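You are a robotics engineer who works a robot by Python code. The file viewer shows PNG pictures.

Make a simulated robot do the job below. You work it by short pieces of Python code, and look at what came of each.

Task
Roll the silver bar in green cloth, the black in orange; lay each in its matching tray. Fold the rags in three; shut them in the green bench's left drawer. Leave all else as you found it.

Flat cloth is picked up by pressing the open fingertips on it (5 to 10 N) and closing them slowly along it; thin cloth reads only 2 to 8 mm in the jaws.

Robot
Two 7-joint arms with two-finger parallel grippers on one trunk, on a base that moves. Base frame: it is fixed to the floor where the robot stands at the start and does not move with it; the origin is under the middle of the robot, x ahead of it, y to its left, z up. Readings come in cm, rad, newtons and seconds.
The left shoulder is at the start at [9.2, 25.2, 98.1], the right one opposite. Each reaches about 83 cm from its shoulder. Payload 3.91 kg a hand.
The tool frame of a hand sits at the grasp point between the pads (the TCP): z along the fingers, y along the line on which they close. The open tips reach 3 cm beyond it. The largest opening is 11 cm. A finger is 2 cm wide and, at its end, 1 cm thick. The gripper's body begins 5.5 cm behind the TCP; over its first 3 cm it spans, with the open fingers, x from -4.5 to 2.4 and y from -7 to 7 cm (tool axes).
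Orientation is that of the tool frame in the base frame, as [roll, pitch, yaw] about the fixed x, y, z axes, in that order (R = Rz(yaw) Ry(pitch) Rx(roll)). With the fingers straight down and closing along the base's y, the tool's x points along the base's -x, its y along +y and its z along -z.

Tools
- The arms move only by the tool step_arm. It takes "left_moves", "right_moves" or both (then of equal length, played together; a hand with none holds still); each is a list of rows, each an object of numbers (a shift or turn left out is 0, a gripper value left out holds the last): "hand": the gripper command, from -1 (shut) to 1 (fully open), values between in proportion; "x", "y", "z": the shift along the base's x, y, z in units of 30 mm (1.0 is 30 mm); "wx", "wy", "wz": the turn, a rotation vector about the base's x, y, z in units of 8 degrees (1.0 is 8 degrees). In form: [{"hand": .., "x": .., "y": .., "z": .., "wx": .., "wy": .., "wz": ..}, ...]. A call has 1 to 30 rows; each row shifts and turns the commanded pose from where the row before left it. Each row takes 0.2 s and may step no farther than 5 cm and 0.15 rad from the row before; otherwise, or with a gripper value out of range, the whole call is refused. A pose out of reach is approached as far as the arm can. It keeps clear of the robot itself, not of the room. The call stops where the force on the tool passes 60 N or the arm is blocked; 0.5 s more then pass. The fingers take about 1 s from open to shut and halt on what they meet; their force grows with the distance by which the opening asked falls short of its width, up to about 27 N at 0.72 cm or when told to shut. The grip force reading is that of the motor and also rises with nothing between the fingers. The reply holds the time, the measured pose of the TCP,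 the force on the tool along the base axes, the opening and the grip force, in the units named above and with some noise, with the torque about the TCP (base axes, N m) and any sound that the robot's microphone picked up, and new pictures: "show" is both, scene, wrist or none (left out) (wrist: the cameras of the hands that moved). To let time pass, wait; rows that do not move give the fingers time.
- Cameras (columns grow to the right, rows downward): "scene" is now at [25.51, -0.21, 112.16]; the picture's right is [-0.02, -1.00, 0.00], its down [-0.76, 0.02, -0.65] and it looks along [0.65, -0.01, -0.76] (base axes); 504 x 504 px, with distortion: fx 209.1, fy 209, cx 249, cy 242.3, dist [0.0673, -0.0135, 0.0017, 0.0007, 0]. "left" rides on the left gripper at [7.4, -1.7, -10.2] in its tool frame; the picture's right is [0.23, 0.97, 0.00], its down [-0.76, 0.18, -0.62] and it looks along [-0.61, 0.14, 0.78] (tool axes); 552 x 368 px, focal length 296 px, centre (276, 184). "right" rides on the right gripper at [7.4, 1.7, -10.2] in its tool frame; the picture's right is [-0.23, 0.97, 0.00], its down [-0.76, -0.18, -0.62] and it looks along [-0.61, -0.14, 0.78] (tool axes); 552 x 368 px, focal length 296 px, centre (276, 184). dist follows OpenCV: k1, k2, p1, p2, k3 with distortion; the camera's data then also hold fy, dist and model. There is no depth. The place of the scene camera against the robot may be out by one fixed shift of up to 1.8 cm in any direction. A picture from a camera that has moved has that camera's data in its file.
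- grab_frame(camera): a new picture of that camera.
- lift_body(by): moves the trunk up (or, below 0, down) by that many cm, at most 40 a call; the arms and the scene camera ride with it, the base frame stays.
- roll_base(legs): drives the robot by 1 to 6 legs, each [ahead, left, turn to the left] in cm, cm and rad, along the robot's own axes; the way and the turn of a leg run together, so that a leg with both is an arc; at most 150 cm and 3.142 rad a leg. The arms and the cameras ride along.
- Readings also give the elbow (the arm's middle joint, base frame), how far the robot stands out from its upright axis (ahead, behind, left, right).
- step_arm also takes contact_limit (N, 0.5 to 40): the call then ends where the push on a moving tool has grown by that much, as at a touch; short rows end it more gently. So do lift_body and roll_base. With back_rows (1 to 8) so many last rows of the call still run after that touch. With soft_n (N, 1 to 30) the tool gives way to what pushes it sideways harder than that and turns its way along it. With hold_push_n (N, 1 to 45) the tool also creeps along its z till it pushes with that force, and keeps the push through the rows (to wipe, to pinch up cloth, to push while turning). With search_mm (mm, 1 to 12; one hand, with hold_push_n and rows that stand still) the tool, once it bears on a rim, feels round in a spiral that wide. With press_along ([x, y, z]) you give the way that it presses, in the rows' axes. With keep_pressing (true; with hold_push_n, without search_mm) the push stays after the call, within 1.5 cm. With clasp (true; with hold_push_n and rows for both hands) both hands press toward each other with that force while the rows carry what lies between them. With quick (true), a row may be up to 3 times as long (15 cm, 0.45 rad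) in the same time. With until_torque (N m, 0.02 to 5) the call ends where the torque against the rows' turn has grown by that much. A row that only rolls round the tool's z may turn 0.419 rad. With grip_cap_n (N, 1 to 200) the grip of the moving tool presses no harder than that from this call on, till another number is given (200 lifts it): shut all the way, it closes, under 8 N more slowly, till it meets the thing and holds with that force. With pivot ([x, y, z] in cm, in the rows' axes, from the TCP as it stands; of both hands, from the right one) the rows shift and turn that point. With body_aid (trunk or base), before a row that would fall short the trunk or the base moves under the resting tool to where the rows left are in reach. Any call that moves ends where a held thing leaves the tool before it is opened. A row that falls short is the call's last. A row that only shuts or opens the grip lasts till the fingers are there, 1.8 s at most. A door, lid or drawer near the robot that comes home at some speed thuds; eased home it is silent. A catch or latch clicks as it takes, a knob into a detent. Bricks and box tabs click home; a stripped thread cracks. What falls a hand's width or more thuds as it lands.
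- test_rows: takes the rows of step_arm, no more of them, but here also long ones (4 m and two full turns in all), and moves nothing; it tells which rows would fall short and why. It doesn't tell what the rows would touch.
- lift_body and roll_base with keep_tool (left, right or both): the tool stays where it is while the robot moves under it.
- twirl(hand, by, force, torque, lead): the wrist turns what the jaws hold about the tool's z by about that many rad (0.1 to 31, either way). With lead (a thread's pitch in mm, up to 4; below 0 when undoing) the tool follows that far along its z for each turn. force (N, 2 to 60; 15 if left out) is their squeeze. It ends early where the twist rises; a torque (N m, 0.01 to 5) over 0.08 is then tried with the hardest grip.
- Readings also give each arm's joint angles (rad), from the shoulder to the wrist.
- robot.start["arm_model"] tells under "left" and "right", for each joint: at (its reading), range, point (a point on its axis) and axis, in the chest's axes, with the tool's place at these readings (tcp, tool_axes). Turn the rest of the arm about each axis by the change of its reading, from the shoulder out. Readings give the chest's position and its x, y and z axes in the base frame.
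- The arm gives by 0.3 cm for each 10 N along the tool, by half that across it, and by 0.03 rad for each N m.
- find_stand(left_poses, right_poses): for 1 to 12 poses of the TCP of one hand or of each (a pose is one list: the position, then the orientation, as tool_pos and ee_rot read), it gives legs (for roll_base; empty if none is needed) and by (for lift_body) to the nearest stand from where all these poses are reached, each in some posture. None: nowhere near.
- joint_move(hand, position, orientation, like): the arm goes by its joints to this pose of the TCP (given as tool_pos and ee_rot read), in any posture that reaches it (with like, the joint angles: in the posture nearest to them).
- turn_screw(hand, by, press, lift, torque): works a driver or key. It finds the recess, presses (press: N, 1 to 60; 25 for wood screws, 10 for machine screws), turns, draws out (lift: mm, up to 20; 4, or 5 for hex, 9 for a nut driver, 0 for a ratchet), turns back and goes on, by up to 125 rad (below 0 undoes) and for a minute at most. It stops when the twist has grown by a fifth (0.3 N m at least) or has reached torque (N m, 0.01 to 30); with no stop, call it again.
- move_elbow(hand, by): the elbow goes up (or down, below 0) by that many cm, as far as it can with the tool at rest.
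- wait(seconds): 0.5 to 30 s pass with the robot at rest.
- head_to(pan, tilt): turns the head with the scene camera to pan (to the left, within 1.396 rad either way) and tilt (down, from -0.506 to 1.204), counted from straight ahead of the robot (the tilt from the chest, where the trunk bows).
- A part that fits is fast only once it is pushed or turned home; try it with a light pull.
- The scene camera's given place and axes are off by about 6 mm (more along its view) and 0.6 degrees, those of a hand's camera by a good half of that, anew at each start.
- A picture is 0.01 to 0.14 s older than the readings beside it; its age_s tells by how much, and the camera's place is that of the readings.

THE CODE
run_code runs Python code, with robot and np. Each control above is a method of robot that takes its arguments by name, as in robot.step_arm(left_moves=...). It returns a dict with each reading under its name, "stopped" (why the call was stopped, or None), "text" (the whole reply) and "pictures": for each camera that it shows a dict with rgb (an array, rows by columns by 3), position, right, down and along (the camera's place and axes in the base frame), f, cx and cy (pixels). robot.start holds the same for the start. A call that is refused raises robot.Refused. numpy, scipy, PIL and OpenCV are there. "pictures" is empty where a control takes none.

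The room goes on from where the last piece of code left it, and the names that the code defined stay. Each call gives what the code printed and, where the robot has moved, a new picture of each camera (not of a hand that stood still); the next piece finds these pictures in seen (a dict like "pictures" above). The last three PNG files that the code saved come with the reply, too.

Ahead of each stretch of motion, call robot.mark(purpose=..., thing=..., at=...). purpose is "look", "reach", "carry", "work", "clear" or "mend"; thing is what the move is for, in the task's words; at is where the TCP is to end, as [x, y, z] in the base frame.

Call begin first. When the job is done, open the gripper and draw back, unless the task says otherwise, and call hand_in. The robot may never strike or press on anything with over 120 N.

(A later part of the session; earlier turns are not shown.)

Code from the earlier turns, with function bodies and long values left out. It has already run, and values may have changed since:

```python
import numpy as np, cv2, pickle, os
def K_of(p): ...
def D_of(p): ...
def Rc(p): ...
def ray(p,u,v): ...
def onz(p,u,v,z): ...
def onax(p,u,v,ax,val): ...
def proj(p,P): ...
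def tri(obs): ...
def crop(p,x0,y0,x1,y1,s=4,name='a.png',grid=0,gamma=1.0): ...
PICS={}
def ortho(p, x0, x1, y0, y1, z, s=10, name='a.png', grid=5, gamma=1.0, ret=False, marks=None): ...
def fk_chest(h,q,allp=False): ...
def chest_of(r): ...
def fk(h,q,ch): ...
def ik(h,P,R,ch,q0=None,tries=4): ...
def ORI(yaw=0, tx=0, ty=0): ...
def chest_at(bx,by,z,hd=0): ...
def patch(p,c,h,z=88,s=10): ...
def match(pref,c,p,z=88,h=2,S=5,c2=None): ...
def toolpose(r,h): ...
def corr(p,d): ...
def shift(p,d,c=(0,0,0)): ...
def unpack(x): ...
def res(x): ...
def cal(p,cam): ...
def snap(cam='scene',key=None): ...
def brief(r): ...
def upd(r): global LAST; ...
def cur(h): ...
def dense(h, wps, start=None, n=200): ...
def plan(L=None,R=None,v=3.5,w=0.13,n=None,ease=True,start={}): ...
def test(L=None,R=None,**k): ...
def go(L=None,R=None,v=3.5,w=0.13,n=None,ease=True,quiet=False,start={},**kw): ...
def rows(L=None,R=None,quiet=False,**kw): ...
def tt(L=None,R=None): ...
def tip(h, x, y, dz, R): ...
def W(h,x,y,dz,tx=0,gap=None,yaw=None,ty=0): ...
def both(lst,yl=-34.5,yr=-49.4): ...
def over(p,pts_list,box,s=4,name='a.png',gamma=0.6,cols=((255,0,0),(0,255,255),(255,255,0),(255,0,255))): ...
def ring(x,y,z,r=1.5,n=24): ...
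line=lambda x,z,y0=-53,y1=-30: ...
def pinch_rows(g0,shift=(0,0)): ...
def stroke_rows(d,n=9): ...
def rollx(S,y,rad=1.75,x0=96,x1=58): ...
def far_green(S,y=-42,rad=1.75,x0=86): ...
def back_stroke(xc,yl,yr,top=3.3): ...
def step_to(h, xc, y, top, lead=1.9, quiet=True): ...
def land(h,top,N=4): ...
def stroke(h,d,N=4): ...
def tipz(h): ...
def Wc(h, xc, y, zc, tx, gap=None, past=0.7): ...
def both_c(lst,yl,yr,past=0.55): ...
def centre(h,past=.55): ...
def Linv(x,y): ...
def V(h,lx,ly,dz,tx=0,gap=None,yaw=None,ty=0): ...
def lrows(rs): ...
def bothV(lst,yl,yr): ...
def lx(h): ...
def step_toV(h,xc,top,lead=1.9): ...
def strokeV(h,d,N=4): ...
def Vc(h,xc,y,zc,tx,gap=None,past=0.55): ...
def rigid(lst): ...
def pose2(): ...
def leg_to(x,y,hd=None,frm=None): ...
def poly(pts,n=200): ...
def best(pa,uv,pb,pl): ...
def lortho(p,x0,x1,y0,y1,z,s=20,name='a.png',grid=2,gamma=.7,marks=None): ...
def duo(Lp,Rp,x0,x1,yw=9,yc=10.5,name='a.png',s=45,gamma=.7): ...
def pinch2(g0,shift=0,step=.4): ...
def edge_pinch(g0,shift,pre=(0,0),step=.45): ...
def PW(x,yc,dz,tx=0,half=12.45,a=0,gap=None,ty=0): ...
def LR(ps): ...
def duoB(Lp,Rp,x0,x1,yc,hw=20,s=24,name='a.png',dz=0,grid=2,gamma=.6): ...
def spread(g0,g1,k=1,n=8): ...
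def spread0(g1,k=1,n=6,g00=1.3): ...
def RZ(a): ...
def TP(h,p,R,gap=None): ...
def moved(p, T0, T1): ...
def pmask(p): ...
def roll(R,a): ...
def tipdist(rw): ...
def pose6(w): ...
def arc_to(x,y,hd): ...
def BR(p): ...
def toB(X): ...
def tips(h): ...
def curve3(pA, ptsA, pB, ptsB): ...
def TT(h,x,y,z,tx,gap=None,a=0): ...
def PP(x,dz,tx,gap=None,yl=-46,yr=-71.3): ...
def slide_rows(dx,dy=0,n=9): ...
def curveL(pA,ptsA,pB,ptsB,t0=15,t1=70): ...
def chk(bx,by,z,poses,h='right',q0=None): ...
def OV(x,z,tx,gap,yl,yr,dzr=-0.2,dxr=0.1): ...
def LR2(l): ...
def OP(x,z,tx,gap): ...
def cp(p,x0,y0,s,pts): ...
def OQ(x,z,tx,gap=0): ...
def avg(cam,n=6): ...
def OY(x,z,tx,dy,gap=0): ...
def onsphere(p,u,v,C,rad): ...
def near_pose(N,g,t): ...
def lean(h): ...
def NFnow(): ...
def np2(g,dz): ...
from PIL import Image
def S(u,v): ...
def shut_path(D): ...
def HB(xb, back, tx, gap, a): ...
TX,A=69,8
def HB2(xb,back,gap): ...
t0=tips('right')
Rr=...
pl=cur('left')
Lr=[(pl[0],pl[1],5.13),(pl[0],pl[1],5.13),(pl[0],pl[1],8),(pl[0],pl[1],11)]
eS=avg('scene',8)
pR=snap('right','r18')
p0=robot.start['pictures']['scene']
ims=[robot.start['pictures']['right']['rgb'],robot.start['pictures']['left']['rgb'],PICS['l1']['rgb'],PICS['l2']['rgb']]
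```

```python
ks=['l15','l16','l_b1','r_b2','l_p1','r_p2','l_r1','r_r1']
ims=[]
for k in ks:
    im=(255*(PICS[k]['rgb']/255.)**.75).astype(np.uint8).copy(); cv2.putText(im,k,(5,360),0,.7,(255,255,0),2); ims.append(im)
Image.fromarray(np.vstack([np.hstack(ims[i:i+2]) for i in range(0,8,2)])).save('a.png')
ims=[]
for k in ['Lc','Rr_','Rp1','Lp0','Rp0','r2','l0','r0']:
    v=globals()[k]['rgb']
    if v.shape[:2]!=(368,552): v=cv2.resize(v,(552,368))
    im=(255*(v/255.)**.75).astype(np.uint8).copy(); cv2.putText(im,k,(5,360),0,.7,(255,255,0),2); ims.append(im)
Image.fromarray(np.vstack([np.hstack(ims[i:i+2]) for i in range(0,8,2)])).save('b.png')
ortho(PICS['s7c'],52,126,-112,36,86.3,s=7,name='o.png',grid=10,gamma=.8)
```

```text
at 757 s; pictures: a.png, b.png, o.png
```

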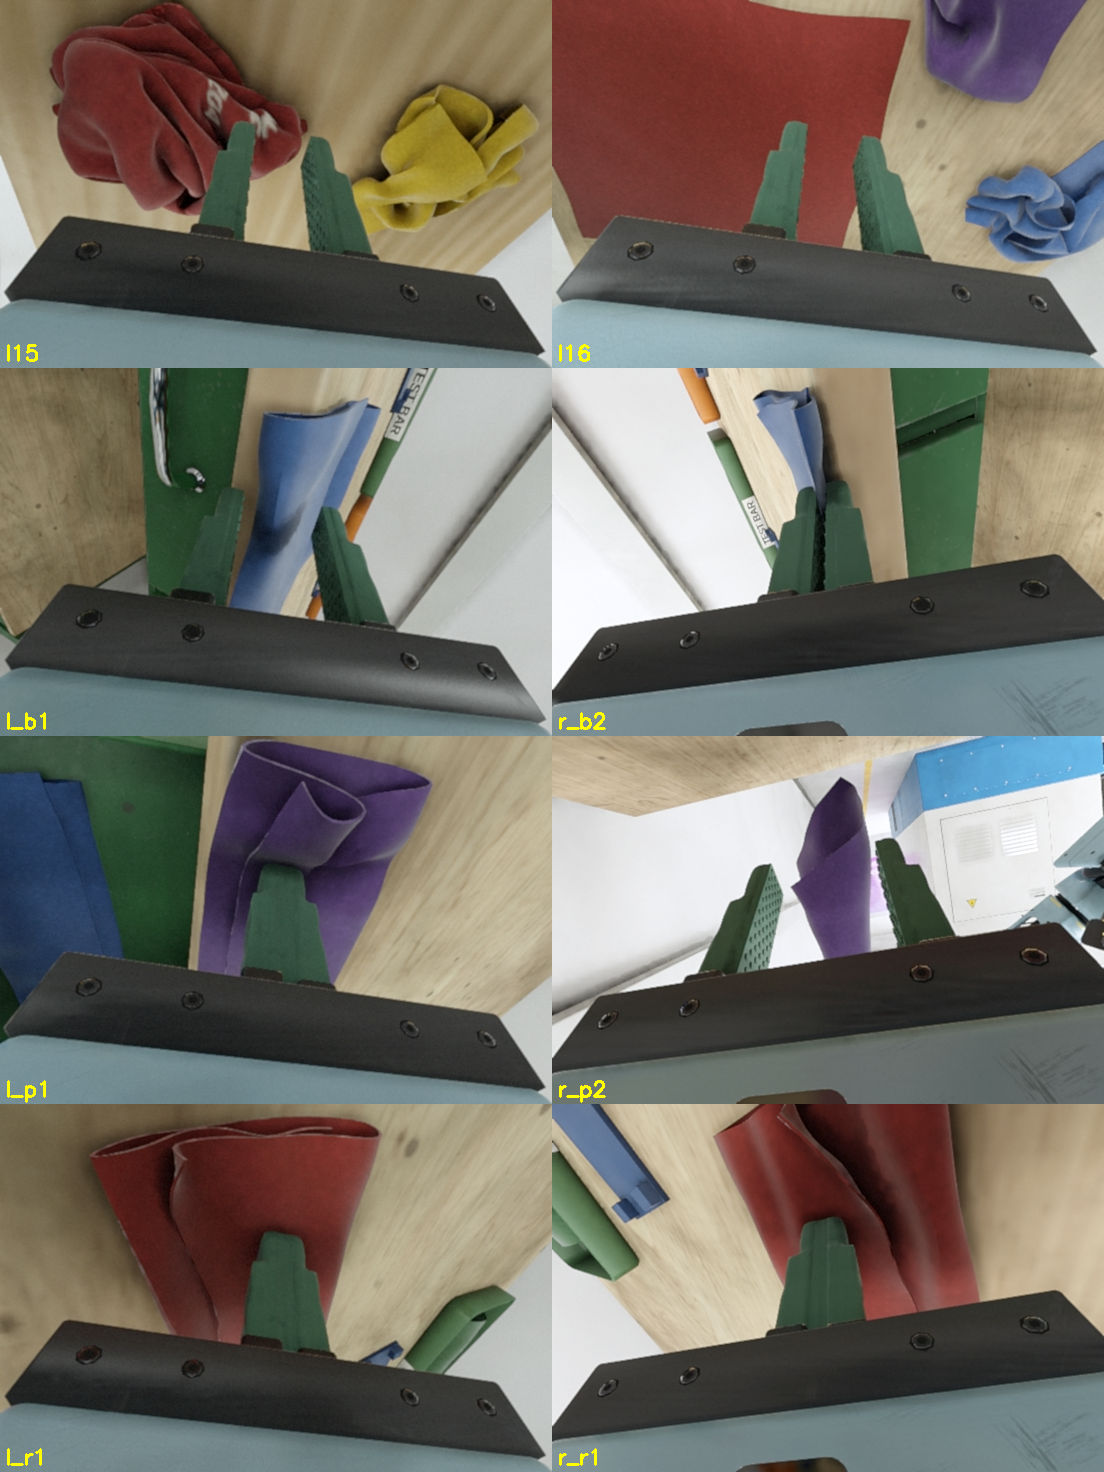

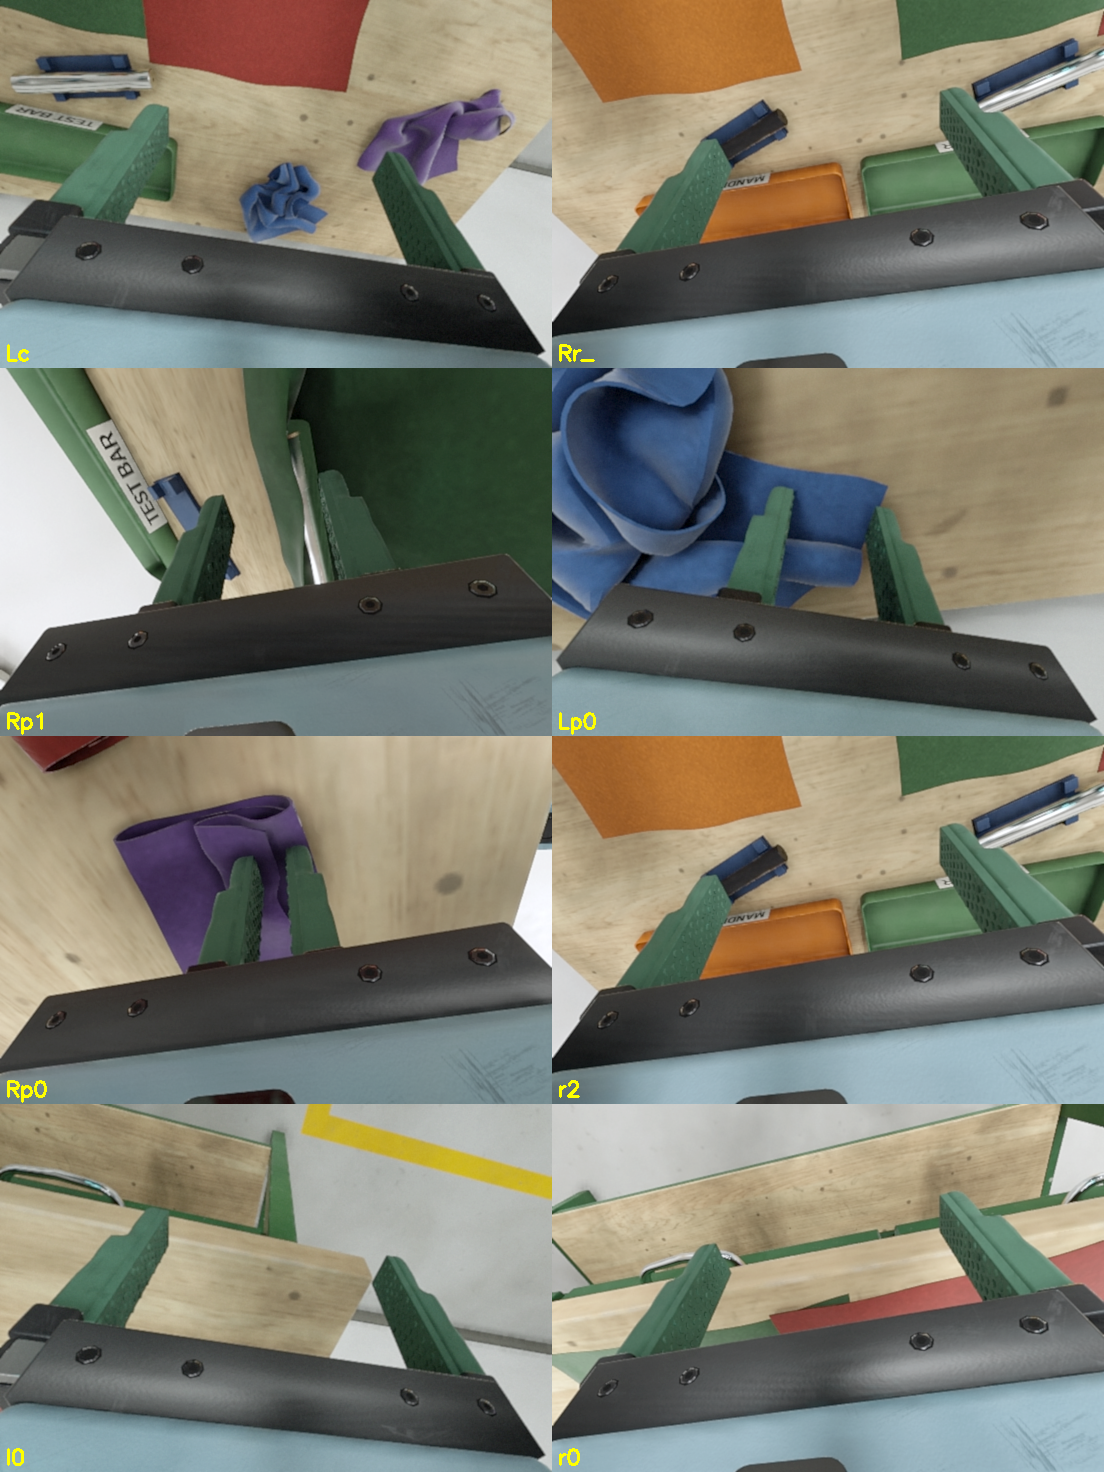

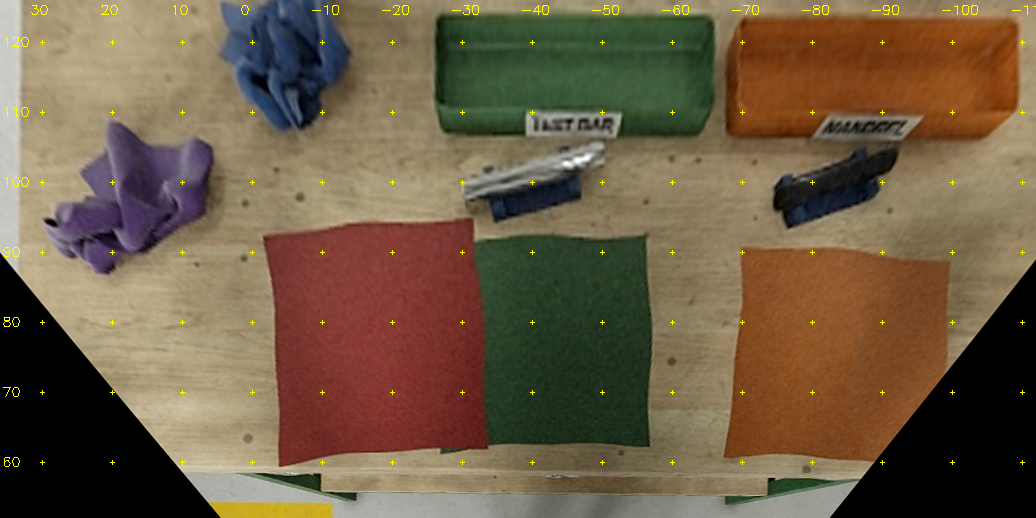

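Request:
hand_in()

```text
Handed in.
```

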